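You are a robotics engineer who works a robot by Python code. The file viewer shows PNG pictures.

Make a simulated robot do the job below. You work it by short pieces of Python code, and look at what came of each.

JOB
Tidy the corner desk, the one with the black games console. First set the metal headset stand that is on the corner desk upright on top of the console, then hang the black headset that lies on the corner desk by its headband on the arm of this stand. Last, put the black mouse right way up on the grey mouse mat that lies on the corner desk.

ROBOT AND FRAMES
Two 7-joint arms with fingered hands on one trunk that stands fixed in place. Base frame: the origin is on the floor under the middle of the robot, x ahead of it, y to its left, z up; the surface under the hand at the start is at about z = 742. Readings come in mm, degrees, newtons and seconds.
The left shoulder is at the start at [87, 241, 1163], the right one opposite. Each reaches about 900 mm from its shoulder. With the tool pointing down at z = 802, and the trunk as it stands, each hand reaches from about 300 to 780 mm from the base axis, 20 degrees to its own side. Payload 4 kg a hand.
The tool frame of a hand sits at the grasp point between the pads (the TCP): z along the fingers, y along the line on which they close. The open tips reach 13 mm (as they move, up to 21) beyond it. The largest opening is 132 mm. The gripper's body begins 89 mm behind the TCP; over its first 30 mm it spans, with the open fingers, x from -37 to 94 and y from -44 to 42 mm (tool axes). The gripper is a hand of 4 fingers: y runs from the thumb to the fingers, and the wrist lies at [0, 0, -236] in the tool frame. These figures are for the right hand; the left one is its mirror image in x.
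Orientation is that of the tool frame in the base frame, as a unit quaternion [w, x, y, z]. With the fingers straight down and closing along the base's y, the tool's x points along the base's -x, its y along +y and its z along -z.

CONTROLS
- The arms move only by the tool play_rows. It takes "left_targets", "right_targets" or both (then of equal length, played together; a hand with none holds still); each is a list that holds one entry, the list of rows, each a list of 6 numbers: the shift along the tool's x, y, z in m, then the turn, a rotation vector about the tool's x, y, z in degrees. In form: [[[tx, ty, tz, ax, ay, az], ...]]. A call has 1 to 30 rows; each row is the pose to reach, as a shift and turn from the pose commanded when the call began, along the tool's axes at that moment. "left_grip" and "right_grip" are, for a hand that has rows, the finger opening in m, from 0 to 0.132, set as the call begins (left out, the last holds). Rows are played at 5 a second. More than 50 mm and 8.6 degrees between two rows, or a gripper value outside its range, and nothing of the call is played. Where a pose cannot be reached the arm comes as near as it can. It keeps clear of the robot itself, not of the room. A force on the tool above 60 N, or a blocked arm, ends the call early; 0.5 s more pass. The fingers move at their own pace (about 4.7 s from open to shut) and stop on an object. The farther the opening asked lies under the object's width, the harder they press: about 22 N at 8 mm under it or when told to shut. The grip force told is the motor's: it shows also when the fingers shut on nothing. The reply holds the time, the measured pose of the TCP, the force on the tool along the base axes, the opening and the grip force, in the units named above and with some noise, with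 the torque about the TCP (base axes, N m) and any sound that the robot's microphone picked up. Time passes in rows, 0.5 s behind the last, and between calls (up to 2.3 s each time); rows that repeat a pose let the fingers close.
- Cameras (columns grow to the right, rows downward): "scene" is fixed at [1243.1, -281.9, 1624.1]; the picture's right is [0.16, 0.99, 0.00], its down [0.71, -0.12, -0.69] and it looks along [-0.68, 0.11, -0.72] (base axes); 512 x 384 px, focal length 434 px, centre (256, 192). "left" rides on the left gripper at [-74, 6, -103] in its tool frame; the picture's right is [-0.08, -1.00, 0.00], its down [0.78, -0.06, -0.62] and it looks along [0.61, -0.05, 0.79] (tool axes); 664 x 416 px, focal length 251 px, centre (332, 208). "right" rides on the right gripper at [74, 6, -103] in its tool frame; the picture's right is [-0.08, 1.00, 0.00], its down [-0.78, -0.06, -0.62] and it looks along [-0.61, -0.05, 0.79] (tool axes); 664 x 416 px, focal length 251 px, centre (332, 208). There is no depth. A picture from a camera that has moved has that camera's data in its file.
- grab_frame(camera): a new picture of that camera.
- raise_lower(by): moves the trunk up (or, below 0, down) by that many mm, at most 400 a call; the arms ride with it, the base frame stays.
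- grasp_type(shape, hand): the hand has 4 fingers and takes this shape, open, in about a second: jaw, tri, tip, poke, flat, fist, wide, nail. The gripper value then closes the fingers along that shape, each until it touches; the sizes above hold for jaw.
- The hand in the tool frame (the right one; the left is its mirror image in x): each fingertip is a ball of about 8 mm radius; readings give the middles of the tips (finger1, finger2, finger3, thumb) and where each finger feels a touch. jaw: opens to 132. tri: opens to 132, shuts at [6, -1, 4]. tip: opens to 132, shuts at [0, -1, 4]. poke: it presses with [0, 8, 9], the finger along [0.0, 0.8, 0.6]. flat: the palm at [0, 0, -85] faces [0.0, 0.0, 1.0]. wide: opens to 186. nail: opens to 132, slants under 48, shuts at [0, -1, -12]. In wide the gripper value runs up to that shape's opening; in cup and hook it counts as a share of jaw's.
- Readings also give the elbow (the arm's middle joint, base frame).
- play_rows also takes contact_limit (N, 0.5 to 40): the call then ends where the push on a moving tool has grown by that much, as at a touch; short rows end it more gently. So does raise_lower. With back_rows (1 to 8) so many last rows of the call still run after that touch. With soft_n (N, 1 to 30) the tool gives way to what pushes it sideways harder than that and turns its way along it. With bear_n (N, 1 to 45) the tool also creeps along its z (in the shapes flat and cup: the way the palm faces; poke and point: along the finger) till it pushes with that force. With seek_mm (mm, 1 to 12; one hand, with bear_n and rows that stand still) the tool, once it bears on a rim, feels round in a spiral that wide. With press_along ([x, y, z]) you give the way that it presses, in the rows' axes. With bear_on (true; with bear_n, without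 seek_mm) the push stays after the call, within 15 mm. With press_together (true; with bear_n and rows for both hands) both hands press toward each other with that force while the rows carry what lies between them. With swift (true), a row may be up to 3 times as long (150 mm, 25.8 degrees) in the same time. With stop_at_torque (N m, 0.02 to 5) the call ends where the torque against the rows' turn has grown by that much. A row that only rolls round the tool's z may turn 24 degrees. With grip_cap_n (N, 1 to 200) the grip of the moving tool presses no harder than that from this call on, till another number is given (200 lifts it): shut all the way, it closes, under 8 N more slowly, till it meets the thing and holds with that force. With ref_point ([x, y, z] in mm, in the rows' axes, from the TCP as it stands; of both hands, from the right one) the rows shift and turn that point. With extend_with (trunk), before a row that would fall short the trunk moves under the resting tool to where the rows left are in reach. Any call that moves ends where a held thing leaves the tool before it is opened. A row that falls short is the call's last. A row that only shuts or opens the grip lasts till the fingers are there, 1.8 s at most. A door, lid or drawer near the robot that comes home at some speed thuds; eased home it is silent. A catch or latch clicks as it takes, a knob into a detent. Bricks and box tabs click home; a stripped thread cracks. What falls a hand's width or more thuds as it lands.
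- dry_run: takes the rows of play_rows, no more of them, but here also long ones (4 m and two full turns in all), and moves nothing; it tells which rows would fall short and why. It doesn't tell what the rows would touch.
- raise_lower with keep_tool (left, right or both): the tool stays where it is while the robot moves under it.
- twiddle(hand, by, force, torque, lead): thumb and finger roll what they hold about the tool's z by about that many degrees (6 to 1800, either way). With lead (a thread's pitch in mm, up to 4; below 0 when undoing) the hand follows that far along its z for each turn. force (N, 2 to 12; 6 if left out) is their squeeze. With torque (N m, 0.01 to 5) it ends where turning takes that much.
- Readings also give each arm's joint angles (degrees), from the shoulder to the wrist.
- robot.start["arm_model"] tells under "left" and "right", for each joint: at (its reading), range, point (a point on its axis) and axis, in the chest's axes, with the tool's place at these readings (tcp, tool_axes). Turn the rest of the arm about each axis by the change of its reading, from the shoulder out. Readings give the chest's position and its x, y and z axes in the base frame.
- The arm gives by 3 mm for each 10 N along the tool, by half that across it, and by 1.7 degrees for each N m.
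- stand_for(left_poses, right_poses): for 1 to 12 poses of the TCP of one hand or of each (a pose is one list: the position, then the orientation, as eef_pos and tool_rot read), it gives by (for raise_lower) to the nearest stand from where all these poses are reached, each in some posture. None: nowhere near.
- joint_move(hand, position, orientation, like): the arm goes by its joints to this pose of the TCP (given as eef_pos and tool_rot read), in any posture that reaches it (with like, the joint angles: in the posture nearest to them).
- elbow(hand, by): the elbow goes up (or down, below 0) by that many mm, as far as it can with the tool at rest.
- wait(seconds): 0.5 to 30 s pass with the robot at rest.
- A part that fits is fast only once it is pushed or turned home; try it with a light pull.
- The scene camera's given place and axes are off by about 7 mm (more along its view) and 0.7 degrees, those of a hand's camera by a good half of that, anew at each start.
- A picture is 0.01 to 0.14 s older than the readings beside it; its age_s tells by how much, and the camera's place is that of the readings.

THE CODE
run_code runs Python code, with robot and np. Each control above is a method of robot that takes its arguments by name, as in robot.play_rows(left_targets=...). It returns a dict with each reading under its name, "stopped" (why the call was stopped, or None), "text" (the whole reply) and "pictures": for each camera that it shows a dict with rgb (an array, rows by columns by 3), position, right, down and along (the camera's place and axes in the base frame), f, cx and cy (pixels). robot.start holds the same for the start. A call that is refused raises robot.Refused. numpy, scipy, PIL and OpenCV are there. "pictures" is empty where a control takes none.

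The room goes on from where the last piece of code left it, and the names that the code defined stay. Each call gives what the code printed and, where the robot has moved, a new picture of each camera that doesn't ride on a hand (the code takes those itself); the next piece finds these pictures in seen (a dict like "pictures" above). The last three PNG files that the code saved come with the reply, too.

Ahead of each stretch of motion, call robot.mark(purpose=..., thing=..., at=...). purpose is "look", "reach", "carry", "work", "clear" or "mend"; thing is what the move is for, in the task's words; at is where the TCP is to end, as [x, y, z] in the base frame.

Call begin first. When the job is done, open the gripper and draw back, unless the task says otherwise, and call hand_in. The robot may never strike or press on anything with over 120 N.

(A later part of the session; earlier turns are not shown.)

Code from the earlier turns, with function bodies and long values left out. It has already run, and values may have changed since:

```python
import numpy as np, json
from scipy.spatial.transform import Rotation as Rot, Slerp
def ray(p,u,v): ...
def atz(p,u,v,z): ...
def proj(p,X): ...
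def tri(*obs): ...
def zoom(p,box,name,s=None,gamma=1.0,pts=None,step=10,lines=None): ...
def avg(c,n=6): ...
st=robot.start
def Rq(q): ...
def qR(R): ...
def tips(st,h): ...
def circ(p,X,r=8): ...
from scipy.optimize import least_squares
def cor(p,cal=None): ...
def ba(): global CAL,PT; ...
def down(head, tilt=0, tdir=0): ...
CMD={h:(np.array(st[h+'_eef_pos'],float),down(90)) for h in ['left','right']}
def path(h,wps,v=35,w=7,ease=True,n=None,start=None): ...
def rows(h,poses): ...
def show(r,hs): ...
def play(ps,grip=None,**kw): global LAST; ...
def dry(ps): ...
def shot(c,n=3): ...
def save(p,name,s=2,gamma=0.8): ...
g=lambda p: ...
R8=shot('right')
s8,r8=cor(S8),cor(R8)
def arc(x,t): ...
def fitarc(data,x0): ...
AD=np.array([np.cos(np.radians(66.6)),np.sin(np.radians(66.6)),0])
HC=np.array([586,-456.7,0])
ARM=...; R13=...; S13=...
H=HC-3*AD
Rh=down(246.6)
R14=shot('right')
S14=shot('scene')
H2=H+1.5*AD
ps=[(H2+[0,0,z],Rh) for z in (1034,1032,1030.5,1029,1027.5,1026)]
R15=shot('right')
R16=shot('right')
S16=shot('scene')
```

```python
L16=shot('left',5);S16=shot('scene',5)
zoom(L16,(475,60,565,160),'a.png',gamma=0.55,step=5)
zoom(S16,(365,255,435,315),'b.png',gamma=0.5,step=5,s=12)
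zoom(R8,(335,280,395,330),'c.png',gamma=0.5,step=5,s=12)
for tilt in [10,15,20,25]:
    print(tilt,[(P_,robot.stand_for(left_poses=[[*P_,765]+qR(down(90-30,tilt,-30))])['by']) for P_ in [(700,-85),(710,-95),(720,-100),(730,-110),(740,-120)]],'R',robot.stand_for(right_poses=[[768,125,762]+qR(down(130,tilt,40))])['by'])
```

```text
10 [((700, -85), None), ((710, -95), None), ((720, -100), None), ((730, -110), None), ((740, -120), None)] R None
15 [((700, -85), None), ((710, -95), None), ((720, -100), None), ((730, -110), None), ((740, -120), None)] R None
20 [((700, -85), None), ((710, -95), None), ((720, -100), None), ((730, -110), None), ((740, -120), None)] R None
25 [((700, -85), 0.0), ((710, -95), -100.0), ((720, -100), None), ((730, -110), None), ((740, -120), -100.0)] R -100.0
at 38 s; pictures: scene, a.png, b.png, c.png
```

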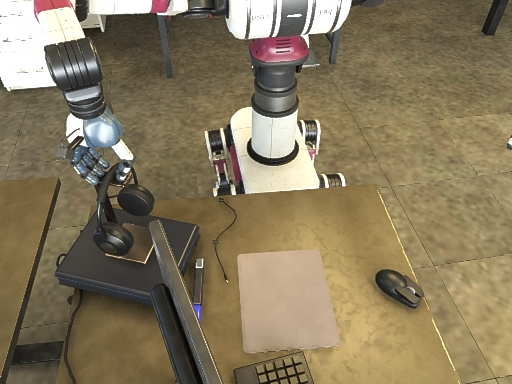

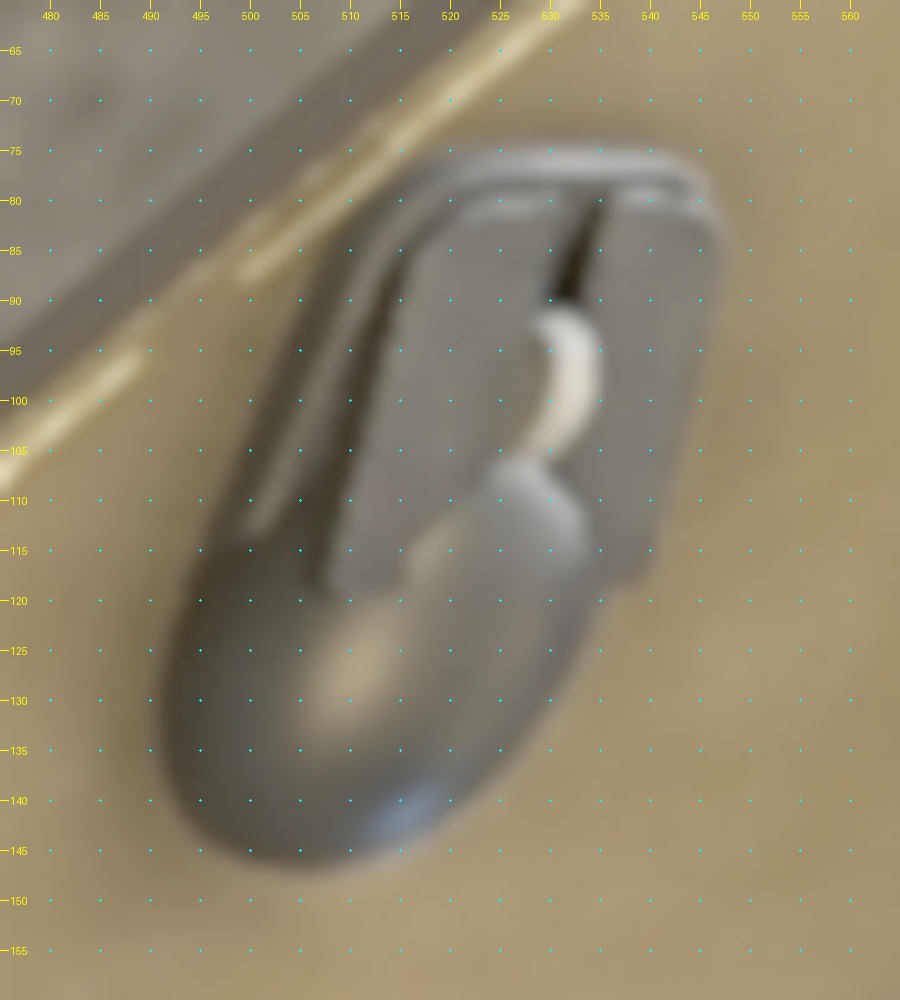

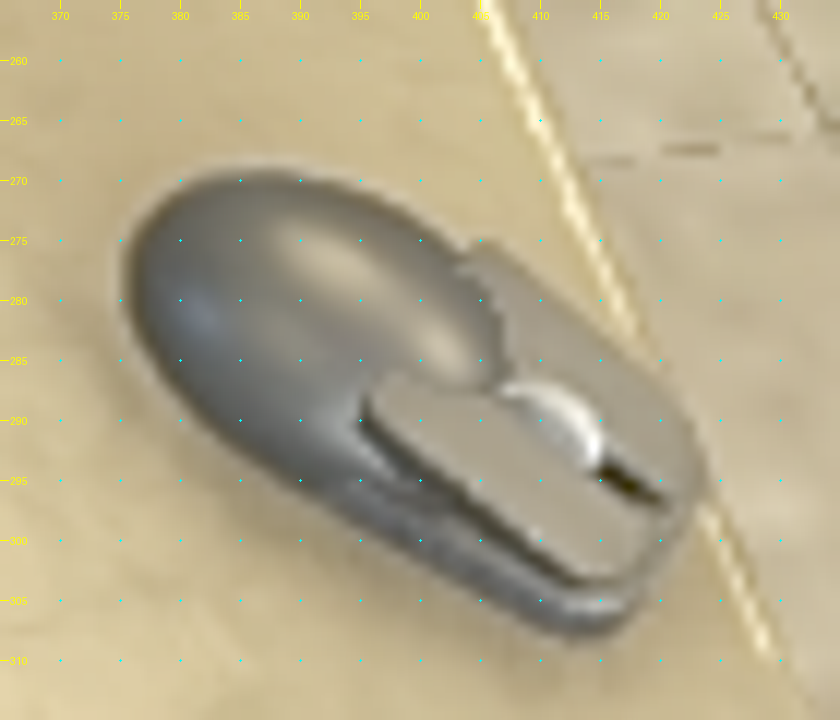

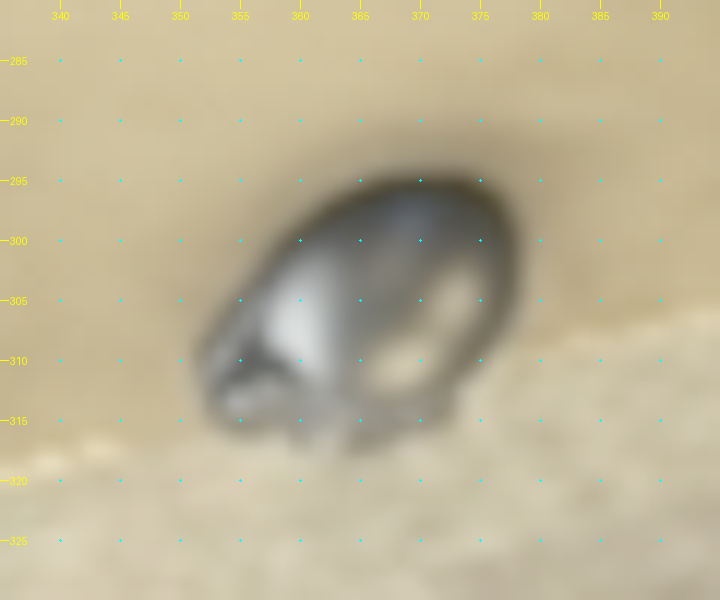

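```python
s,l=cor(S16),cor(L16)
F={'rr':((395.7,287.5),(539,118.5)),'rl':((405,275.3),(507.5,119.5)),'slot':((420.5,297),(535,79.5)),'wheel':((412,290),(531.5,98)),'dome':((406.5,287.3),(526.5,106))}
for k,(a,b) in F.items(): print(k,tri((s,*a),(l,*b)))
SIL=[(s,[(403,276),(397,271.8),(390,269.3),(384,269.2),(379,271.5),(375.7,276),(375.5,281),(378,286),(382,291),(387,294.7)]),
(l,[(495,114),(492,122),(490.5,131),(491.5,138.5),(496,144.5),(505,147.3),(514,145),(523,139),(530,131),(534.5,123)]),
(r8,[(362,296.5),(368,294.3),(374,294.7),(378,299),(378,305),(375.5,310)])]
def fite(SIL,x0):
    def f(x):
        Rm=Rot.from_euler('z',x[3],degrees=True);r=[]
        for p,uv in SIL:
            for u,v in uv:
                o,d=ray(p,u,v);o=Rm.inv().apply(o-x[:3])/x[4:7];d=Rm.inv().apply(d)/x[4:7];d/=np.linalg.norm(d)
                r.append((np.linalg.norm(np.cross(o,d))-1)*30)
        r.append((x[3]-40)/5)
        return r
    z=least_squares(f,x0);print(z.x,np.round(z.fun,1));return z.x
EX=fite(SIL,[765,120,760,40,42,30,20])
RP=[([*H2[:2],1085],Rh),([500,-400,1170],down(225)),([450,-370,1200],down(210))]
ps=path('right',RP,v=25);d=dry({'right':ps})
if 'every row is in reach' in d['text']:
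    robot.mark(purpose='clear',thing='black headset',at=[450,-370,1200])
    r=play({'right':ps})
```

```text
rr (array([790.6, 119.3, 778.4]), array([1.4, 1.4]))
rl (array([760.9, 154. , 775. ]), array([0.2, 0.2]))
slot (array([816.2, 170.6, 766.2]), array([1.6, 1.6]))
wheel (array([799.5, 155. , 773.5]), array([0.8, 0.8]))
dome (array([789.7, 147.1, 770.7]), array([1.1, 1.1]))
[770.4 130.  754.7  39.1  46.9  30.2  25.5] [-0.4  1.3  1.8  1.2 -0.   0.   0.6  0.1  0.2 -0.8  0.5  0.4  0.5  0.4
 -0.5 -0.6 -0.3  0.2  0.3  0.  -0.1 -0.7 -0.  -0.6 -1.9 -2.5 -0.2]
every row is in reach
right fingertips at the last pose, as now bent (base frame): [[444.0, -400.0, 1195.0], [432.0, -380.0, 1195.0], [421.0, -360.0, 1195.0], [471.0, -357.0, 1196.0]]
t 40.7 stopped: None
  right_eef_pos [449.6, -369.7, 1199.0]
  right_tool_rot [0.0, 0.866, -0.499, 0.003]
  right_contact_force [0.3, -0.1, -0.2]
  right_wrist_torque [0.01, 0.02, 0.01]
  right_width 28.2
  right_grip_force 0.1
  right_shape jaw
  right_fingertips [[22.4, 22.3, 5.8], [-0.1, 20.6, 5.4], [-23.1, 20.8, 4.5], [-0.2, -23.9, 3.5]]
  right_joint angles [156.5, 60.7, 62.1, 100.0, 120.2, 109.2, 7.5]
  right_elbow [199.4, -528.2, 1317.7]
  right joints allow a turn about the tool's z of [170.0, -180.0]
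  trunk travel left (down, up) [-176.0, 175.0]
  chest position [66.5, -1.6, 1165.9]
at 41 s; pictures: scene
```

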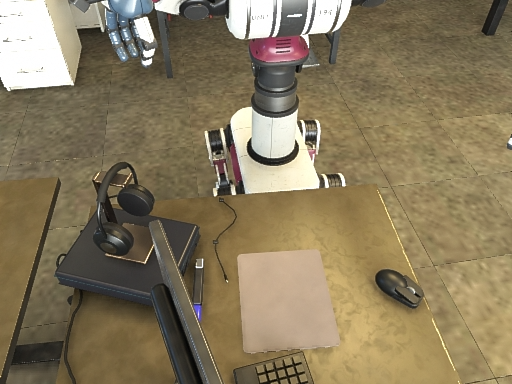

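```python
robot.mark(purpose='reach',thing='black mouse',at=[770,130,760])
r=robot.raise_lower(by=-130);LAST=r;show(r,['left','right']);print(r['chest axes'])
for h in CMD: CMD[h]=(np.array(r[h+'_eef_pos'],float),Rq(r[h+'_tool_rot']))
for tilt in [5,10,15,20]:
  for P_ in [(710,-95),(725,-105),(745,-120)]:
    d=robot.dry_run(left_targets=[rows('left',[(np.array(p,float),R) for p,R in [([755,135,830],down(131,tilt,41)),([770,130,760],down(131,tilt,41)),([760,100,800],down(125,tilt,35)),([*P_,795],down(60,tilt,-30)),([*P_,762],down(60,tilt,-30))]])])
    print(tilt,P_,d['text'].split('\n')[0])
```

```text
t 42.9 stopped: None
  left_eef_pos [631.7, 400.6, 939.5]
  left_tool_rot [0.004, -0.299, 0.954, -0.001]
  left_contact_force [-0.2, 0.3, 0.5]
  left_wrist_torque [0.01, 0.02, -0.01]
  left_width 131.6
  left_grip_force 0.0
  left_shape jaw
  left_fingertips [[-23.2, 74.5, 4.7], [0.0, 74.6, 4.7], [22.5, 74.4, 4.4], [0.9, -76.2, 4.5]]
  left_joint angles [169.6, -13.5, -46.2, 92.4, 39.9, -68.9, 75.0]
  left_elbow [419.8, 182.1, 1267.1]
  right_eef_pos [493.4, -369.2, 1008.5]
  right_tool_rot [0.045, 0.863, -0.498, -0.077]
  right_contact_force [0.3, 1.0, 0.0]
  right_wrist_torque [-0.01, 0.01, -0.01]
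  right_width 28.2
  right_grip_force 0.0
  right_shape jaw
  right_fingertips [[22.4, 22.3, 5.8], [-0.1, 20.6, 5.4], [-23.1, 20.8, 4.5], [-0.2, -23.9, 3.5]]
  right_joint angles [169.4, 67.1, 68.3, 108.2, 122.4, 114.4, 13.8]
  right_elbow [295.0, -545.3, 1136.8]
  trunk travel left (down, up) [-46.0, 305.0]
  chest position [163.0, -0.2, 1035.6]
  the right hand was carried 44.0 mm aside 
[[0.8612, -0.0001, -0.5083], [0.0, 1.0, -0.0001], [0.5083, 0.0001, 0.8612]]
5 (710, -95) left hand would fall short: row 1, 2, 3, 4, 5 (row 1: the arm would meet the robot's body; short by 257.0 mm and 7.0 degrees; another posture of the arm reaches the last pose; with extend_with the robot looks for a place from which the rows are in reach)
5 (725, -105) left hand would fall short: row 1, 2, 3, 4, 5 (row 1: the arm would meet the robot's body; short by 257.0 mm and 7.0 degrees; another posture of the arm reaches the last pose; with extend_with the robot looks for a place from which the rows are in reach)
5 (745, -120) left hand would fall short: row 1, 2, 3, 4, 5 (row 1: the arm would meet the robot's body; short by 257.0 mm and 7.0 degrees; no clear posture reaches the last pose from here; it does with the tool turned by [4.0, -14.0, 1.0] degrees about the base axes; with extend_with the robot looks for a place from which the rows are in reach)
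10 (710, -95) left hand would fall short: row 1, 2, 3, 4, 5 (row 1: the arm would meet the robot's body; short by 268.0 mm and 10.0 degrees; another posture of the arm reaches the last pose; with extend_with the robot looks for a place from which the rows are in reach)
10 (725, -105) left hand would fall short: row 1, 2, 3, 4, 5 (row 1: the arm would meet the robot's body; short by 268.0 mm and 10.0 degrees; another posture of the arm reaches the last pose; with extend_with the robot looks for a place from which the rows are in reach)
10 (745, -120) left hand would fall short: row 1, 2, 3, 4, 5 (row 1: the arm would meet the robot's body; short by 268.0 mm and 10.0 degrees; no clear posture reaches the last pose from here; it does with the tool turned by [-8.0, -13.0, 0.0] degrees about the base axes; with extend_with the robot looks for a place from which the rows are in reach)
15 (710, -95) left hand would fall short: row 1, 2, 3, 4, 5 (row 1: the arm would meet the robot's body; short by 276.0 mm and 14.0 degrees; another posture of the arm reaches the last pose; with extend_with the robot looks for a place from which the rows are in reach)
15 (725, -105) left hand would fall short: row 1, 2, 3, 4, 5 (row 1: the arm would meet the robot's body; short by 276.0 mm and 14.0 degrees; another posture of the arm reaches the last pose; with extend_with the robot looks for a place from which the rows are in reach)
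15 (745, -120) left hand would fall short: row 1, 2, 3, 4, 5 (row 1: the arm would meet the robot's body; short by 276.0 mm and 14.0 degrees; another posture of the arm reaches the last pose; with extend_with the robot looks for a place from which the rows are in reach)
20 (710, -95) left hand would fall short: row 1, 2, 3, 4, 5 (row 1: the arm would meet the robot's body; short by 285.0 mm and 19.0 degrees; another posture of the arm reaches the last pose; with extend_with the robot looks for a place from which the rows are in reach)
20 (725, -105) left hand would fall short: row 1, 2, 3, 4, 5 (row 1: the arm would meet the robot's body; short by 285.0 mm and 19.0 degrees; another posture of the arm reaches the last pose; with extend_with the robot looks for a place from which the rows are in reach)
20 (745, -120) left hand would fall short: row 1, 2, 3, 4, 5 (row 1: the arm would meet the robot's body; short by 285.0 mm and 19.0 degrees; another posture of the arm reaches the last pose; with extend_with the robot looks for a place from which the rows are in reach)
at 43 s; pictures: scene
```

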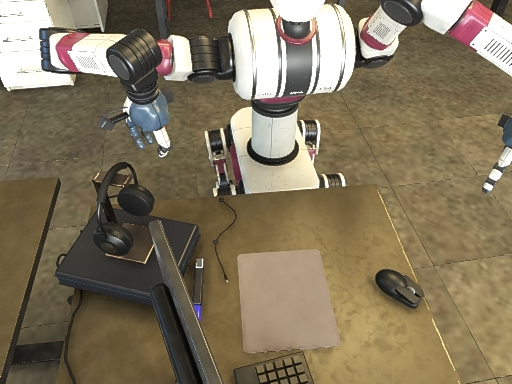

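```python
AM=st['arm_model']
def fk(h,q,r):
    m=AM[h];R=Rot.identity();t=np.zeros(3);el=None
    for i in range(7):
        a=np.array(m['axis'][i]);p=np.array(m['point'][i])
        if i==3: el=R.apply(p)+t
        Ri=Rot.from_rotvec(a/np.linalg.norm(a)*np.radians(q[i]-m['at'][i]));t=t+R.apply(p-Ri.apply(p));R=R*Ri
    C=Rot.from_matrix(np.array(r['chest axes']).T);c=np.array(r['chest position'])
    return C.apply(R.apply(m['tcp'])+t)+c, C*R*Rot.from_matrix(np.array(m['tool_axes']).T), C.apply(el)+c
for h in ['left','right']:
    p,R,e=fk(h,LAST[h+'_joint angles'],LAST);print(p,np.round(qR(R),3).tolist(),e)
def ik(h,p,R,q0,q3):
    def f(q):
        a,b,_=fk(h,q,LAST);return np.concatenate([a-p,np.degrees((R.inv()*b).as_rotvec())*3,[q[2]-q3]])
    s=least_squares(f,q0);return s.x,round(s.cost,1),fk(h,s.x,LAST)[2]
for tilt in (5,12):
  for q3 in (0,20,40,60):
    print(tilt,q3,*ik('left',np.array([770,130,760]),down(131,tilt,41),[140,0,q3,60,-q3,-60,140],q3))
    print('     mat',*ik('left',np.array([725,-105,762]),down(60,tilt,-30),[140,0,q3,60,-q3,-60,140],q3))
for tilt in [10,15,20,25]:
    d=robot.dry_run(right_targets=[rows('right',[(np.array(p,float),R) for p,R in [([560,-150,980],down(180,10,41)),([745,110,820],down(131,tilt,41)),([770,130,760],down(131,tilt,41)),([760,100,800],down(125,tilt,35)),([750,-125,795],down(90,tilt,0)),([750,-125,762],down(90,tilt,0))]])])
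    print('right',tilt,d['text'].split('\n')[0])
```

```text
[631.9 401.  939.9] [0.003, -0.298, 0.955, -0.001] [ 418.3  182.2 1267.4]
[ 494.9 -369.7 1009.7] [-0.045, -0.863, 0.497, 0.078] [ 293.8 -546.5 1138.2]
5 0 [149.7 -14.3   0.   65.5   3.8 -50.  141.4] 0.0 [ 485.4  156.  1160.8]
     mat [145.9 -35.9   0.   49.3  16.8 -57.7  85.3] 0.0 [ 444.6   39.9 1116.8]
5 20 [147.6  -2.3  20.   65.5 -26.4 -52.6 158. ] 0.0 [ 498.3  217.  1155.5]
     mat [144.  -26.9  20.   49.3 -10.1 -57.1  96.9] 0.0 [ 468.    76.4 1119.2]
5 40 [141.6   8.   40.   65.5 -52.  -60.8 169.9] 0.0 [ 508.2  269.6 1126.8]
     mat [138.8 -18.6  40.   49.3 -37.4 -61.3 107.9] 0.0 [ 490.4  112.8 1103.4]
5 60 [133.   15.1  60.   65.5 -72.2 -71.3 176. ] 0.0 [ 513.7  305.2 1083.4]
     mat [131.2 -12.5  60.   49.3 -62.2 -69.2 115.2] 0.0 [ 506.7  141.1 1071.6]
12 0 [152.4 -17.6   0.   71.3  -1.2 -42.7 147.5] 0.0 [ 474.1  137.2 1172.2]
     mat [152.9 -38.3   0.   62.   26.2 -44.9  78.6] 0.0 [ 424.    28.3 1143.8]
12 20 [150.   -4.1  20.   71.3 -35.1 -47.3 167.4] 0.0 [ 491.7  206.1 1168.4]
     mat [150.4 -26.4  20.   62.   -8.  -42.8  97.2] 0.0 [ 456.9   79.  1151.4]
12 40 [143.3   7.4  40.   71.3 -61.5 -58.1 179.4] 0.0 [ 505.3  266.  1136.8]
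     mat [143.6 -15.4  40.   62.  -42.  -48.7 114.5] 0.0 [ 488.8  130.8 1131.7]
12 60 [133.8  15.3  60.   71.3 -81.  -70.5 184.1] 0.0 [ 512.6  306.  1088.3]
     mat [134.   -7.4  60.   62.  -68.9 -59.7 123.8] 0.0 [ 511.4  170.4 1088.9]
right 10 right hand would fall short: row 3 (row 3: the arm would meet the robot's body; short by 25.0 mm and 0.0 degrees; another posture of the arm reaches the last pose; with extend_with the robot looks for a place from which the rows are in reach)
right 15 every row is in reach
right 20 every row is in reach
right 25 every row is in reach
at 43 s; pictures: scene
```

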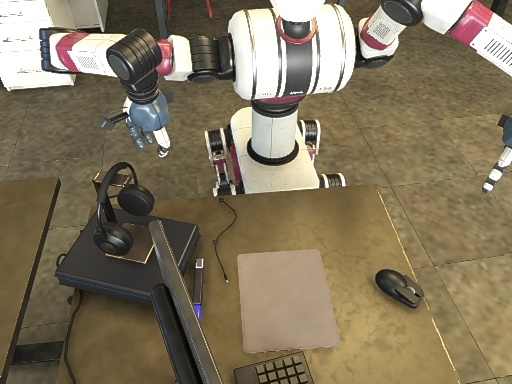

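```python
def sim(h,poses):
    q=np.array(LAST[h+'_joint angles'],float);out=[]
    lo,hi=np.array(AM[h]['range']).T
    for p,R in poses:
        q0=q.copy()
        def f(q):
            a,b,_=fk(h,q,LAST);return np.concatenate([a-p,np.degrees((R.inv()*b).as_rotvec())*3,0.05*(q-q0)])
        q=least_squares(f,np.clip(q0,lo+.01,hi-.01),bounds=(lo,hi)).x;out.append((q,fk(h,q,LAST)[2],p-236*R.apply([0,0,1])))
    return out
HB=arc([586,-457,1025,-23.4,0,76],np.linspace(-1.9,1.9,40))
ps=path('right',[([560,-150,980],down(180,10,41)),([745,110,820],down(131,15,41)),([770,130,760],down(131,15,41)),([760,100,800],down(125,15,35)),([750,-125,795],down(90,15,0)),([750,-125,762],down(90,15,0))],v=60,w=15,ease=False)
for q,e,w in sim('right',ps): print(q,e,round(min(np.linalg.norm(HB-(e+(w-e)*t),axis=1).min() for t in np.linspace(0,1,20))))
qa=np.array(LAST['left_joint angles'])
Rm=down(130,6,40);pre=np.array([770,130,760])-80*Rm.apply([0,0,1])
qb=ik('left',pre,Rm,[147,0,30,65,-40,-55,160],32)[0];print(qb)
for t in np.linspace(0,1,9): 
    p,R,e=fk('left',qa+(qb-qa)*t,LAST);print(p,R.apply([0,0,100]),e)
```

```text
[169.1  62.6  68.9 112.  124.9 105.2  27.6] [ 309.9 -532.9 1155.6] 223
[168.3  57.   69.3 114.5 125.   95.8  40.4] [ 330.  -513.8 1174. ] 230
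[167.2  50.8  69.4 116.  123.2  86.9  52.9] [ 352.2 -489.1 1192. ] 237
[166.2  43.8  69.  116.2 119.9  78.9  65.6] [ 375.1 -458.5 1208.8] 244
[163.6  35.4  68.3 111.5 119.1  73.8  75.5] [ 404.5 -417.2 1219.1] 246
[160.2  26.7  67.3 104.6 118.4  69.4  84. ] [ 433.7 -370.4 1219.9] 246
[156.2  18.1  66.   95.9 117.9  66.   91.2] [ 459.7 -321.4 1210.4] 247
[151.6   9.8  64.6  85.7 117.7  63.4  97.1] [ 480.7 -272.9 1191. ] 254
[146.4   2.2  63.1  74.5 117.8  61.8 101.8] [ 495.8 -227.3 1163. ] 266
[140.7  -4.7  61.5  62.8 118.   60.7 105.8] [ 504.3 -186.8 1128.8] 281
[132.2 -11.6  60.   48.4 117.5  60.2 103. ] [ 507.4 -146.7 1077.4] 299
[132.3 -11.5  59.3  48.3 117.4  60.  105.9] [ 507.5 -147.1 1077.5] 298
[139.   -3.8  56.7  62.6 116.7  57.1 117.9] [ 508.7 -193.1 1117.4] 270
[143.7   4.8  52.2  74.8 114.8  53.2 128. ] [ 503.8 -246.2 1143.6] 238
[147.6  12.5  47.4  83.1 112.8  50.6 135.5] [ 492.4 -293.9 1161.4] 216
[149.9  16.3  43.5  86.6 111.8  49.4 142.7] [ 483.3 -317.5 1170.5] 207
[147.4  15.   40.9  86.4 109.5  46.2 148.4] [ 491.1 -310.8 1156.7] 199
[153.4   3.9  32.   67.9 -38.4 -62.2 164. ]
[631.9 401.  939.9] [   0.6   -0.1 -100. ] [ 418.3  182.2 1267.4]
[634.6 371.7 900.9] [-12.6   1.2 -99.2] [ 430.   191.2 1257.4]
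[640.2 341.8 869.5] [-21.3   4.7 -97.6] [ 440.6  199.8 1247.2]
[650.1 310.3 845. ] [-25.4   8.9 -96.3] [ 450.1  207.9 1237. ]
[664.8 276.5 827.2] [-25.   12.7 -96. ] [ 458.5  215.8 1226.9]
[684.2 240.  816.7] [-20.7  14.9 -96.7] [ 466.   223.6 1217.1]
[707.6 201.4 814.5] [-13.2  14.7 -98. ] [ 472.4  231.5 1207.7]
[734.4 162.1 821.8] [ -3.4  11.9 -99.2] [ 478.   239.5 1198.7]
[763.6 124.6 839.6] [  8.    6.7 -99.5] [ 482.7  247.9 1190.1]
at 43 s; pictures: none, as the robot has not moved
```

```python
RM=down(131,15,41);zm=RM.apply([0,0,1]);GM=np.array([769,129,762.])
ps=path('right',[([520,-270,1005],down(195,10,15)),([700,60,885],down(145,14,38)),(GM-60*zm,RM)],v=34,w=6.5)
d=dry({'right':ps+[(GM,RM)]})
if 'every row is in reach' in d['text']:
    robot.mark(purpose='reach',thing='black mouse',at=GM.tolist())
    r=play({'right':ps},grip={'right':88})
    R17=shot('right');S17=shot('scene');L17=shot('left')
    def ell(x):
        t=np.linspace(0,2*np.pi,50);return x[:3]+Rot.from_euler('z',x[3],degrees=True).apply(np.stack([x[4]*np.cos(t),x[5]*np.sin(t),0*t],1))
    zoom(cor(R17),(180,20,500,280),'a.png',gamma=0.55,step=20,s=4,lines=[ell(EX)])
    zoom(cor(L17),(0,0,664,416),'b.png',gamma=0.6,step=50,s=2,lines=[ell(EX)],pts=tips(r,'right'))
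```

```text
every row is in reach
right fingertips at the last pose, as now bent (base frame): [[738.0, 132.0, 750.0], [756.0, 146.0, 756.0], [773.0, 160.0, 761.0], [785.0, 112.0, 756.0]]
t 47.5 stopped: None
  right_eef_pos [755.8, 118.8, 818.4]
  right_tool_rot [0.118, -0.348, 0.929, 0.047]
  right_contact_force [-0.3, -0.2, 0.1]
  right_wrist_torque [-0.02, 0.0, 0.0]
  right_width 87.0
  right_grip_force 0.1
  right_shape jaw
  right_fingertips [[23.3, 51.0, 4.1], [-0.3, 52.2, 5.0], [-22.0, 52.3, 4.7], [-0.8, -54.4, 4.0]]
  right_joint angles [130.4, -7.5, 74.2, 51.1, 104.6, 69.1, 106.1]
  right_elbow [510.1, -168.4, 1074.8]
  right joints allow a turn about the tool's z of [70.0, -280.0]
  trunk travel left (down, up) [-46.0, 305.0]
  chest position [162.7, -0.3, 1035.9]
at 48 s; pictures: scene, a.png, b.png
```

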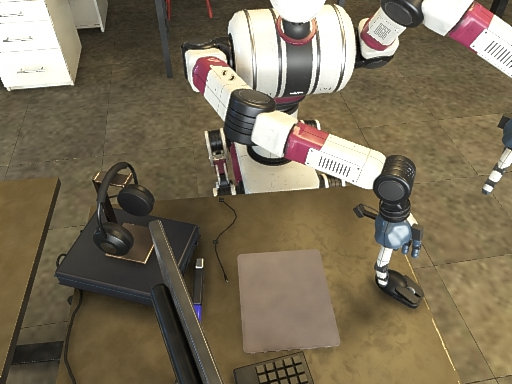

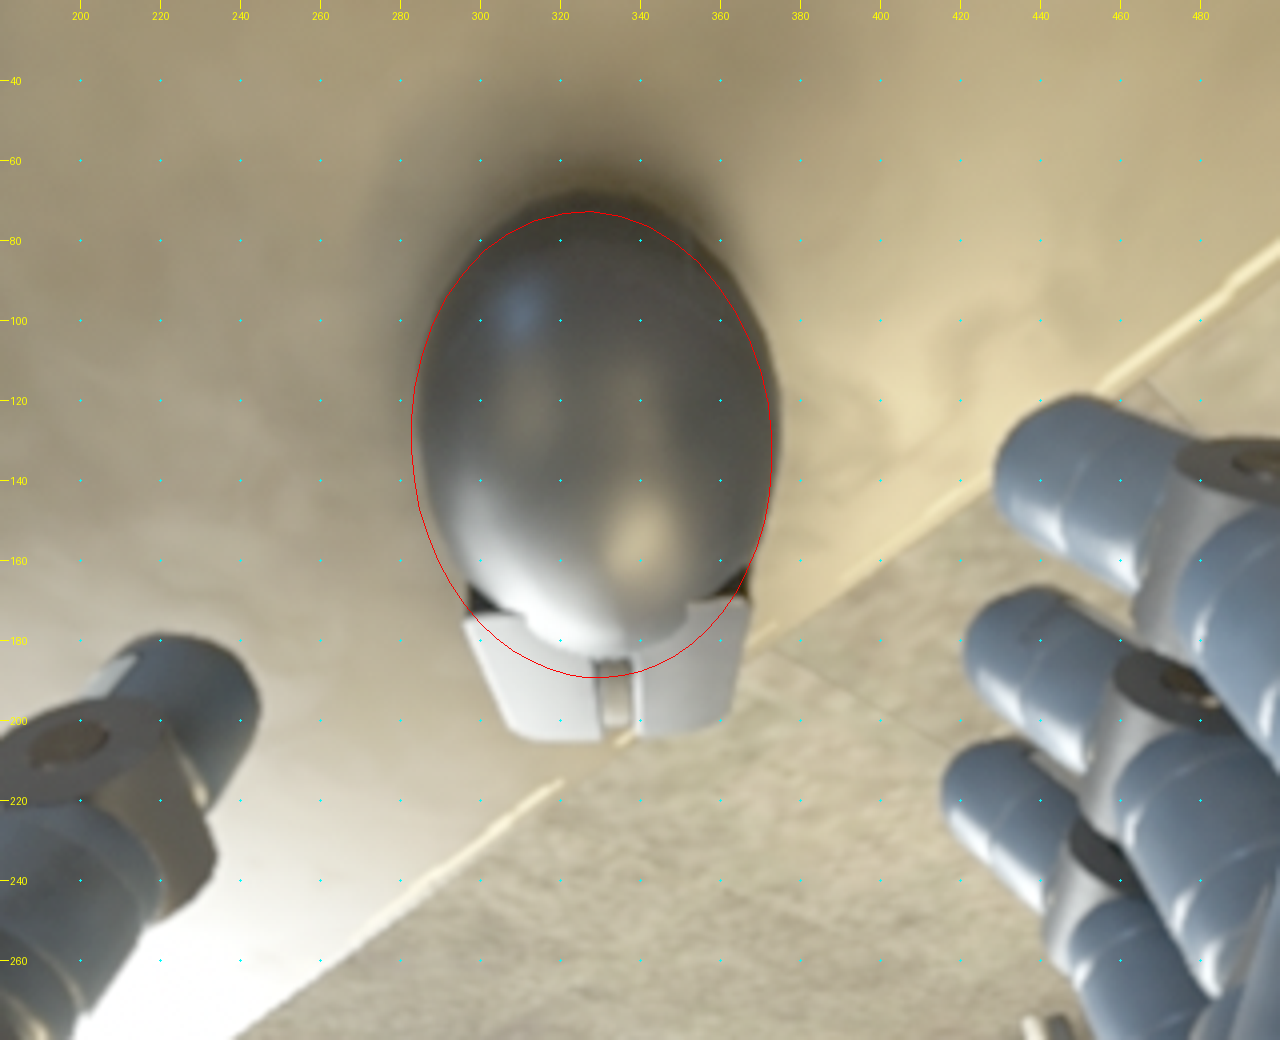

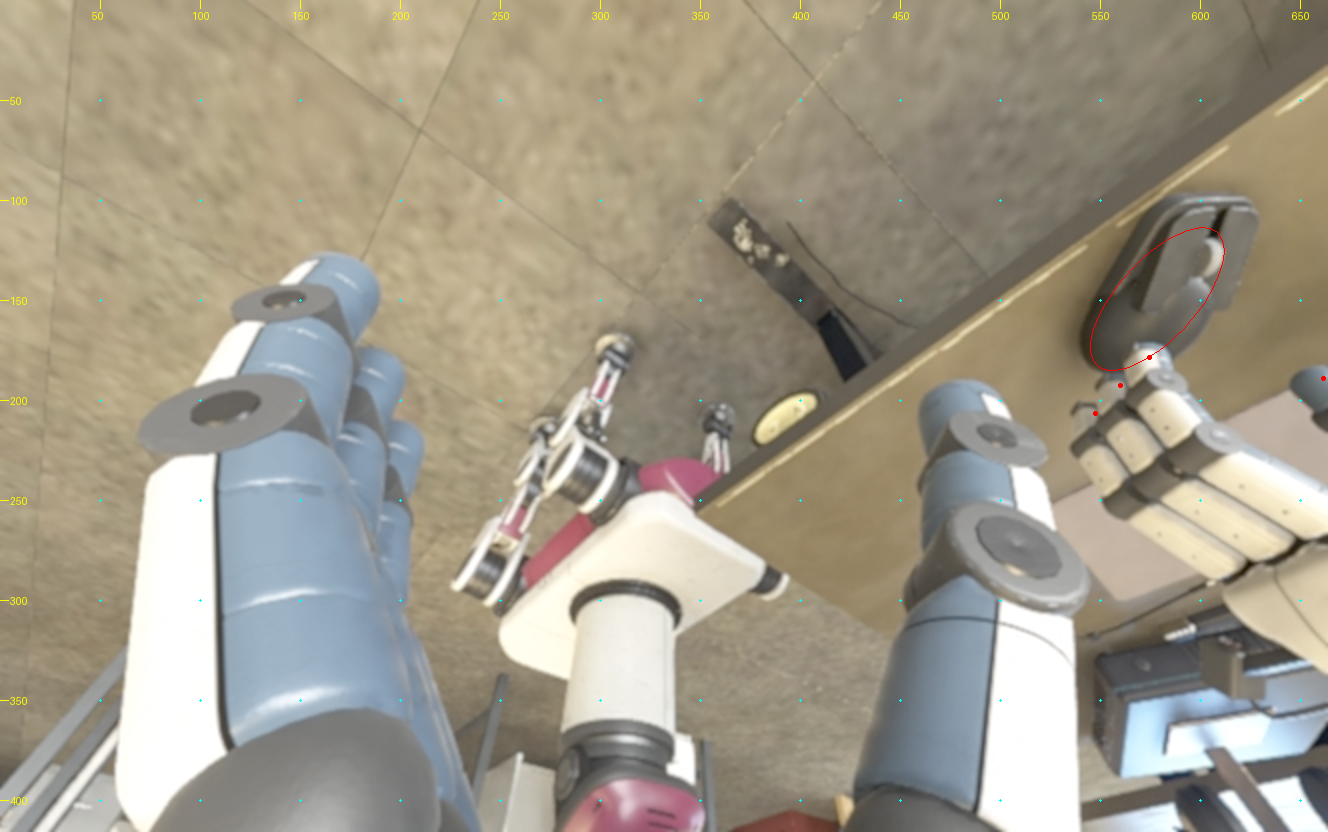

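```python
SIL2=SIL[:2]+[(cor(R17),[(297,164),(290,148),(285.5,130),(285,115),(288,98),(296,83),(310,71.5),(327,67),(345,72),(360,85),(370,102),(375,122),(373.5,143),(367.5,161)])]
EX=fite(SIL2,EX)
r17=cor(R17)
print(tri((s,395.7,287.5),(l,539,118.5),(r17,295.5,175)),tri((s,405,275.3),(l,507.5,119.5),(r17,367.5,170)),tri((s,420.5,297),(l,535,79.5),(r17,334.5,204)))
print('cmd',CMD['right'][0],'meas',LAST['right_eef_pos'])
```

```text
[764.6 126.8 754.1  41.6  40.5  29.1  27.8] [-0.3 -0.   0.4  0.3 -0.3 -0.   0.3 -0.5 -0.   0.3  0.2 -1.  -1.2 -0.8
 -1.  -1.  -1.  -0.4  0.6  1.9 -0.9 -1.3 -0.6 -0.   0.6  0.8  0.6  0.7
  0.6  0.6  0.8  0.9  0.3  0.   0.3]
(array([790.5, 118.4, 777.2]), array([1.7, 1.8, 1.4])) (array([760.6, 154. , 774.6]), array([0.1, 0.6, 0.5])) (array([815.5, 169.8, 763.1]), array([2.2, 2.8, 2.6]))
cmd [757.3 118.8 820. ] meas [755.8, 118.8, 818.4]
at 48 s; pictures: none, as the robot has not moved
```

```python
GM=np.array([768.3,129.2,764.])
r=play({'right':path('right',[(GM,RM)],v=14)},grip={'right':78})
if not r['stopped'] and np.linalg.norm(np.array(r['right_eef_pos'])-GM)<4 and np.linalg.norm(r['right_contact_force'])<4:
    r=play({'right':[(GM,RM)]*5},grip={'right':48},grip_cap_n=14)
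R18=shot('right');L18=shot('left')
zoom(cor(R18),(180,40,500,300),'a.png',gamma=0.55,step=20,s=3)
zoom(cor(L18),(480,60,664,240),'b.png',gamma=0.6,step=20,s=4)
```

```text
t 49.3 stopped: None
  right_eef_pos [768.4, 128.2, 762.0]
  right_tool_rot [0.119, -0.348, 0.929, 0.046]
  right_contact_force [0.0, 0.2, 0.5]
  right_wrist_torque [0.01, 0.02, 0.02]
  right_width 77.0
  right_grip_force 0.1
  right_shape jaw
  right_fingertips [[22.9, 47.4, 5.4], [0.0, 46.7, 5.3], [-22.9, 46.9, 4.8], [-0.3, -47.3, 4.1]]
  right_touch [[28.2, 48.7, 13.9], None, None, None]
  right_joint angles [124.0, -11.9, 72.5, 42.3, 103.0, 66.1, 102.2]
  right_elbow [510.3, -143.2, 1037.5]
  right joints allow a turn about the tool's z of [70.0, -270.0]
  trunk travel left (down, up) [-46.0, 305.0]
  chest position [162.8, -0.4, 1035.8]
t 51.2 stopped: None
  right_eef_pos [768.2, 128.5, 762.0]
  right_tool_rot [0.118, -0.348, 0.929, 0.046]
  right_contact_force [-0.2, 0.2, 0.5]
  right_mean force [-0.13, 0.35, 0.73]
  right_wrist_torque [0.01, 0.07, 0.0]
  right_width 52.2
  right_grip_force 12.3
  right_shape jaw
  right_fingertips [[23.1, 34.6, 5.7], [0.4, 36.3, 4.8], [-23.0, 31.6, 5.7], [0.4, -36.5, 3.2]]
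  right_touch [[21.8, 30.6, 6.0], [1.2, 30.0, 5.7], [-23.5, 25.4, 4.2], [1.1, -29.3, 5.9]]
  right_joint angles [124.0, -12.0, 72.5, 42.4, 103.0, 66.1, 102.3]
  right_elbow [510.3, -143.2, 1037.5]
  right joints allow a turn about the tool's z of [70.0, -270.0]
  trunk travel left (down, up) [-46.0, 305.0]
  chest position [162.8, -0.3, 1035.8]
at 51 s; pictures: scene, a.png, b.png
```

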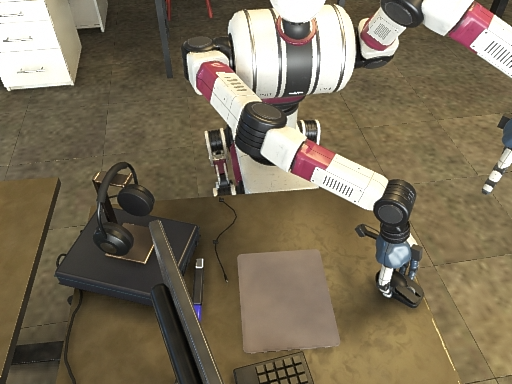

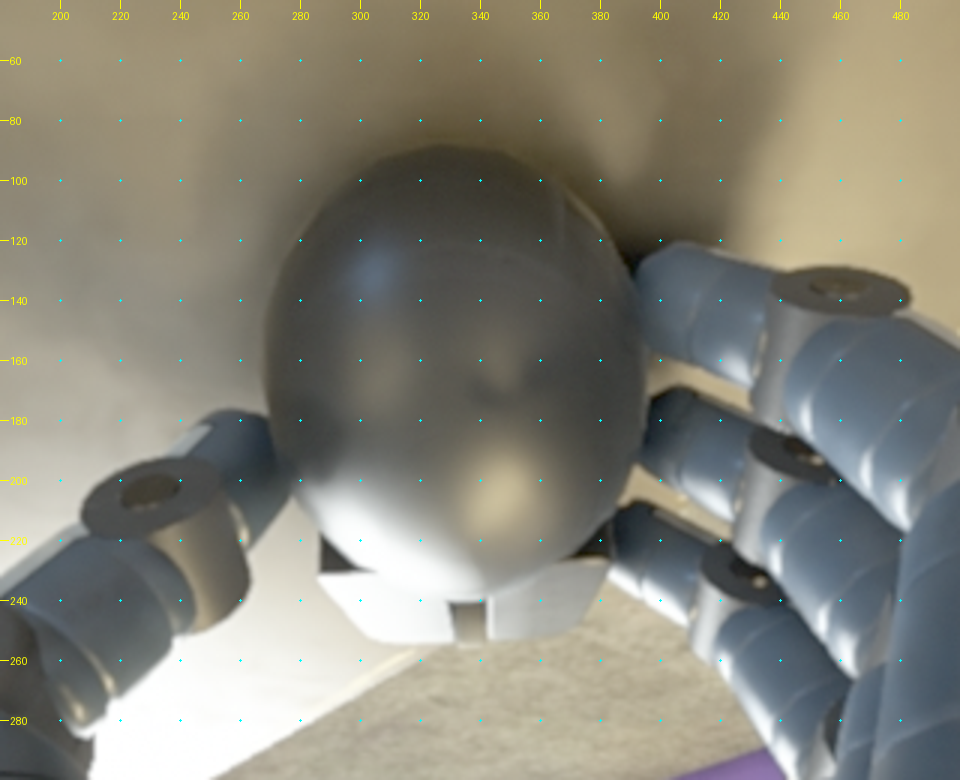

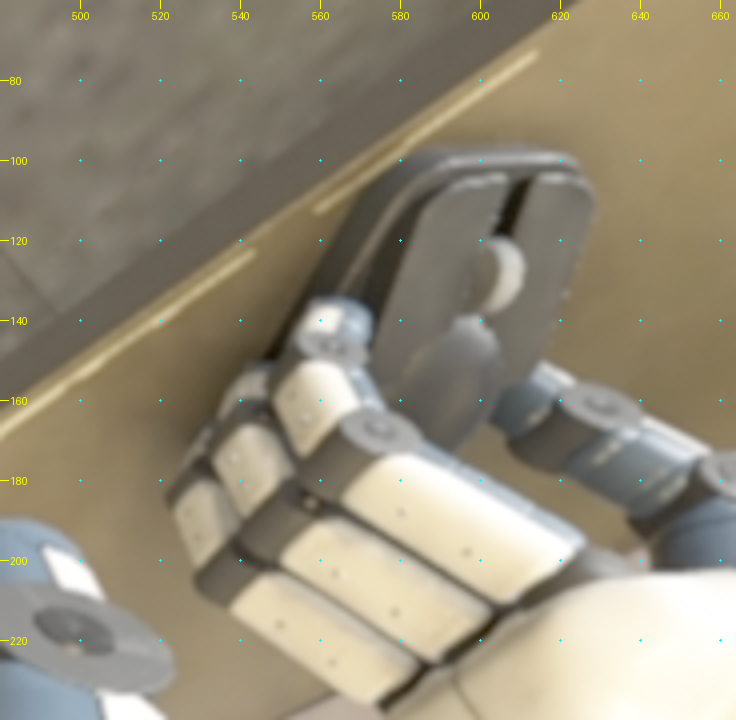

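```python
RP_=down(88,15,-2);PM=np.array([742,-124,766.5])
robot.mark(purpose='carry',thing='black mouse',at=PM.tolist())
r=play({'right':path('right',[(GM+[-1,-3,18],RM),(GM+[-6,-45,42],down(125,15,35))],v=16)})
R19=shot('right');S19=shot('scene')
zoom(cor(R19),(180,40,500,300),'a.png',gamma=0.55,step=20,s=3)
ps=path('right',[(PM+[2,25,35],down(92,15,2)),(PM+[0,0,9],RP_)],v=24,w=5)
d=dry({'right':ps+[(PM,RP_)]})
```

```text
t 53.0 stopped: None
  right_eef_pos [761.3, 85.7, 803.8]
  right_tool_rot [0.122, -0.298, 0.946, 0.04]
  right_contact_force [0.3, -0.4, -1.5]
  right_wrist_torque [0.02, 0.0, 0.04]
  right_width 52.4
  right_grip_force 11.4
  right_shape jaw
  right_fingertips [[23.6, 34.1, 4.7], [0.4, 36.3, 4.8], [-23.0, 31.6, 5.7], [0.4, -36.5, 3.2]]
  right_touch [[21.1, 28.5, 4.9], [1.5, 30.1, 6.8], [-23.4, 25.4, 3.4], [0.8, -29.3, 5.0]]
  right_joint angles [130.5, -2.5, 72.4, 57.5, 102.8, 66.9, 113.5]
  right_elbow [514.9, -198.2, 1076.3]
  right joints allow a turn about the tool's z of [60.0, -280.0]
  trunk travel left (down, up) [-46.0, 305.0]
  chest position [162.9, -0.3, 1035.8]
every row is in reach
right fingertips at the last pose, as now bent (base frame): [[722.0, -89.0, 754.0], [744.0, -88.0, 760.0], [766.0, -94.0, 766.0], [741.0, -160.0, 762.0]]
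at 53 s; pictures: scene, a.png
```

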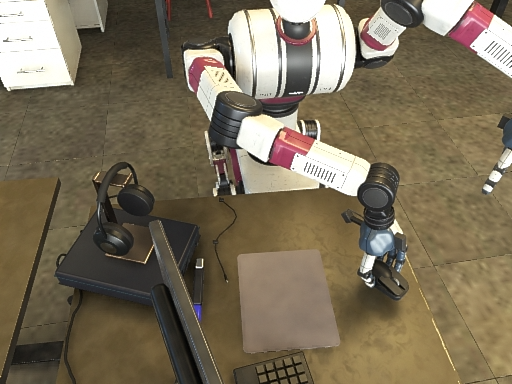

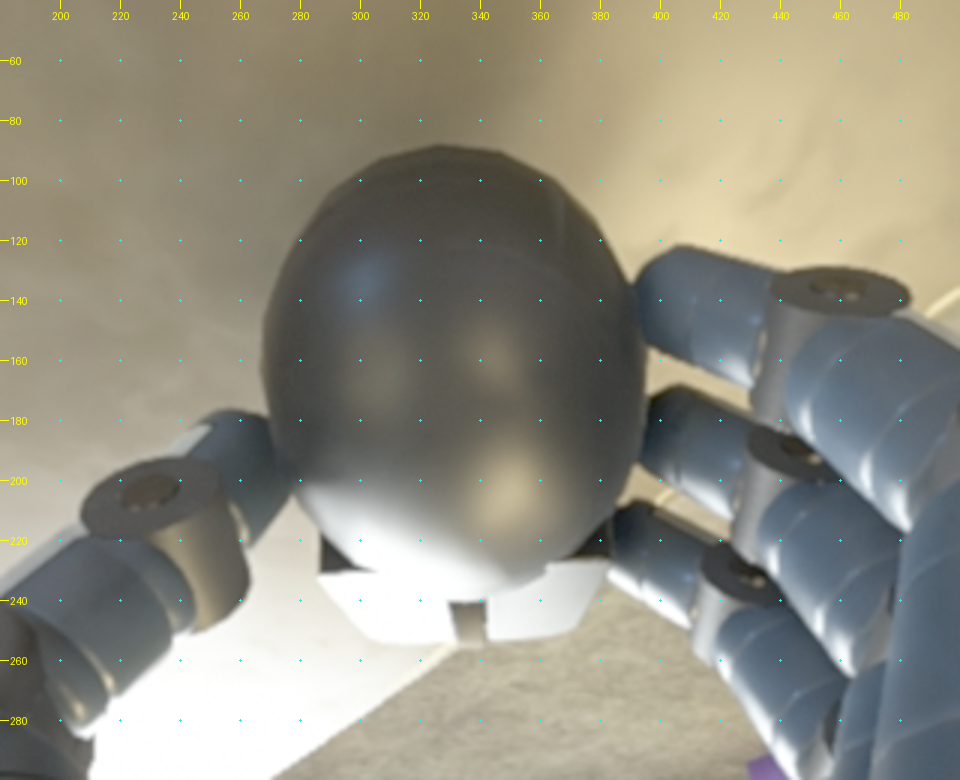

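```python
r=play({'right':ps})
if not r['stopped']:
    r=play({'right':[(PM+[0,0,z],RP_) for z in (6,4,2.5,1,-0.5,-2,-3.5)]},contact_limit=3)
R20=shot('right');S20=shot('scene')
save(R20,'a.png')
```

```text
t 55.7 stopped: None
  right_eef_pos [741.4, -125.3, 773.2]
  right_tool_rot [0.128, 0.018, 0.992, -0.002]
  right_contact_force [-0.4, -0.3, -0.9]
  right_wrist_torque [-0.01, 0.01, -0.04]
  right_width 52.4
  right_grip_force 11.5
  right_shape jaw
  right_fingertips [[23.6, 34.1, 4.7], [0.4, 36.3, 4.8], [-23.0, 31.6, 5.7], [0.4, -36.5, 3.2]]
  right_touch [[21.0, 29.2, 4.3], [0.8, 30.3, 6.7], [-23.0, 24.8, 3.8], [0.4, -29.7, 4.6]]
  right_joint angles [137.7, 23.9, 60.4, 88.1, 93.4, 62.0, 154.7]
  right_elbow [494.9, -356.1, 1108.1]
  right joints allow a turn about the tool's z of [20.0, -320.0]
  trunk travel left (down, up) [-46.0, 305.0]
  chest position [162.9, -0.3, 1035.8]
t 57.6 stopped: stopped in row 7 (right hand): the force on the tool changed by as much as was asked; the commanded pose now lies on the row's line, as far along as the tool got
  right_eef_pos [741.8, -123.1, 765.6]
  right_tool_rot [0.128, 0.018, 0.992, -0.002]
  right_contact_force [0.6, 0.0, 1.3]
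  right_wrist_torque [0.03, 0.06, -0.03]
  right_width 52.5
  right_grip_force 11.7
  right_shape jaw
  right_fingertips [[23.6, 34.1, 4.7], [0.4, 36.3, 4.8], [-23.0, 31.6, 5.7], [0.4, -36.5, 3.2]]
  right_touch [[22.2, 30.3, 6.6], [0.9, 30.2, 7.7], [-23.1, 24.4, 3.8], [0.6, -29.6, 5.9]]
  right_joint angles [137.0, 23.7, 60.1, 87.8, 92.9, 61.4, 154.9]
  right_elbow [495.8, -355.5, 1105.0]
  right joints allow a turn about the tool's z of [20.0, -320.0]
  trunk travel left (down, up) [-47.0, 304.0]
  chest position [162.8, -0.3, 1035.8]
  stopped in row 7 (right hand) the force on the tool changed by as much as was asked; the commanded pose now lies on the row's line, as far along as the tool got
at 58 s; pictures: scene, a.png
```

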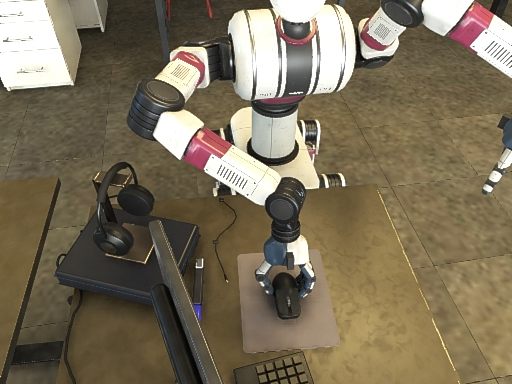

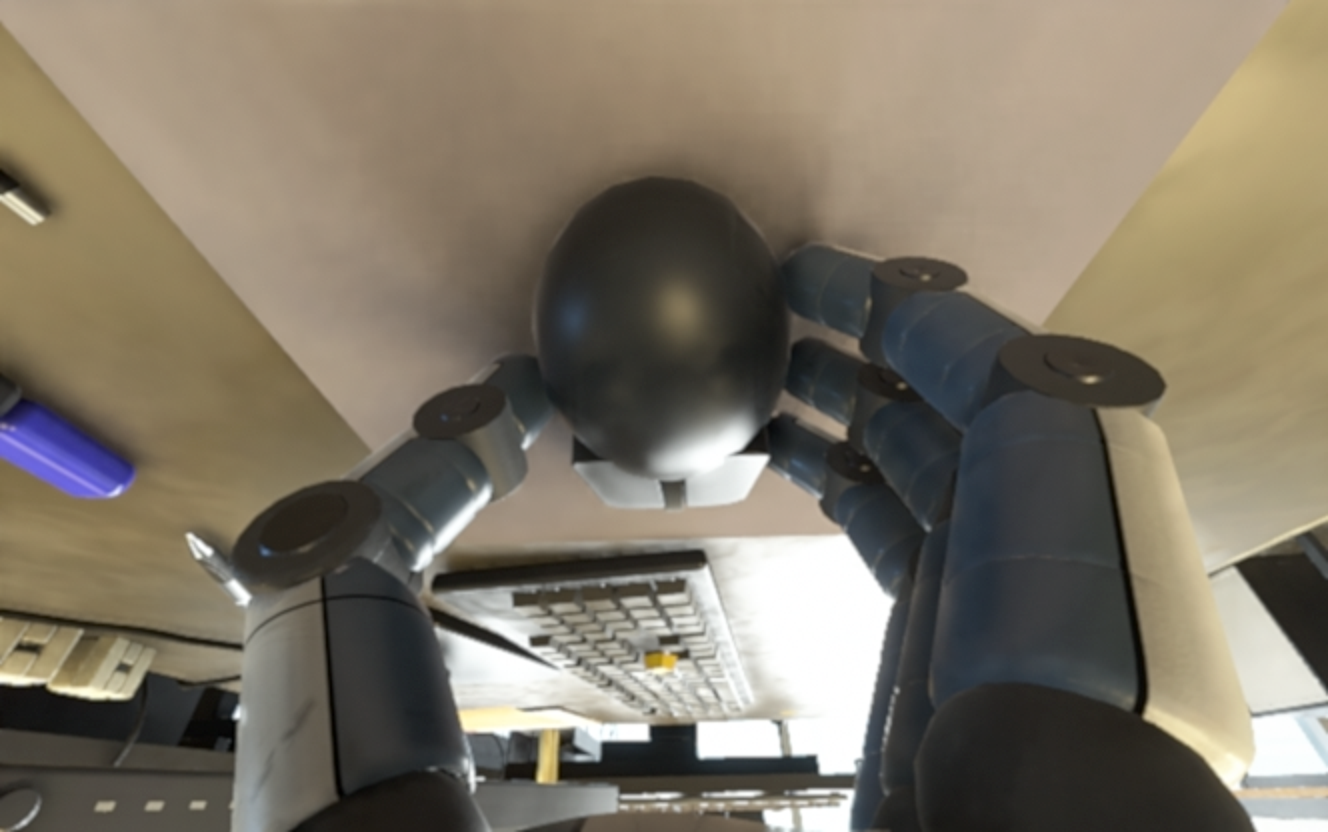

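```python
p0,Rc=CMD['right']
END=np.array([680,-20,920.])
ps=[(p0+[0,0,z],Rc) for z in (0,0.3,0.8,1.5)]
ps+=path('right',[(p0+[-8,2,55],Rc),(END,down(105,12,15))],v=26,start=ps[-1])
cl=[round(min(np.linalg.norm(HB-(e+(w-e)*t),axis=1).min() for t in np.linspace(0,1,20))) for q,e,w in sim('right',ps[::2])];print(cl)
d=dry({'right':ps})
if 'every row is in reach' in d['text'] and min(cl)>120:
    robot.mark(purpose='clear',thing='black mouse',at=END.tolist())
    r=play({'right':ps},grip={'right':90})
    S21=shot('scene',5);L21=shot('left');R21=shot('right')
    zoom(S21,(45,140,365,384),'a.png',gamma=0.6,step=50,s=4)
    save(L21,'b.png',gamma=0.7);save(R21,'c.png')
```

```text
[135, 135, 138, 155, 171, 193, 215]
every row is in reach
right fingertips at the last pose, as now bent (base frame): [[650.0, 6.0, 910.0], [671.0, 14.0, 915.0], [694.0, 15.0, 920.0], [690.0, -55.0, 917.0]]
t 61.9 stopped: None
  right_eef_pos [678.5, -20.7, 918.8]
  right_tool_rot [0.103, -0.13, 0.986, 0.014]
  right_contact_force [0.3, 0.0, -0.3]
  right_wrist_torque [0.03, 0.05, 0.01]
  right_width 91.0
  right_grip_force 0.1
  right_shape jaw
  right_fingertips [[23.4, 53.1, 4.7], [0.0, 53.2, 6.2], [-22.9, 53.1, 4.8], [0.2, -54.1, 3.6]]
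  right_joint angles [149.4, 16.7, 71.9, 89.1, 108.3, 74.8, 143.0]
  right_elbow [479.5, -314.5, 1179.3]
  right joints allow a turn about the tool's z of [30.0, -310.0]
  trunk travel left (down, up) [-47.0, 304.0]
  chest position [162.9, -0.4, 1035.8]
at 62 s; pictures: scene, a.png, b.png, c.png
```

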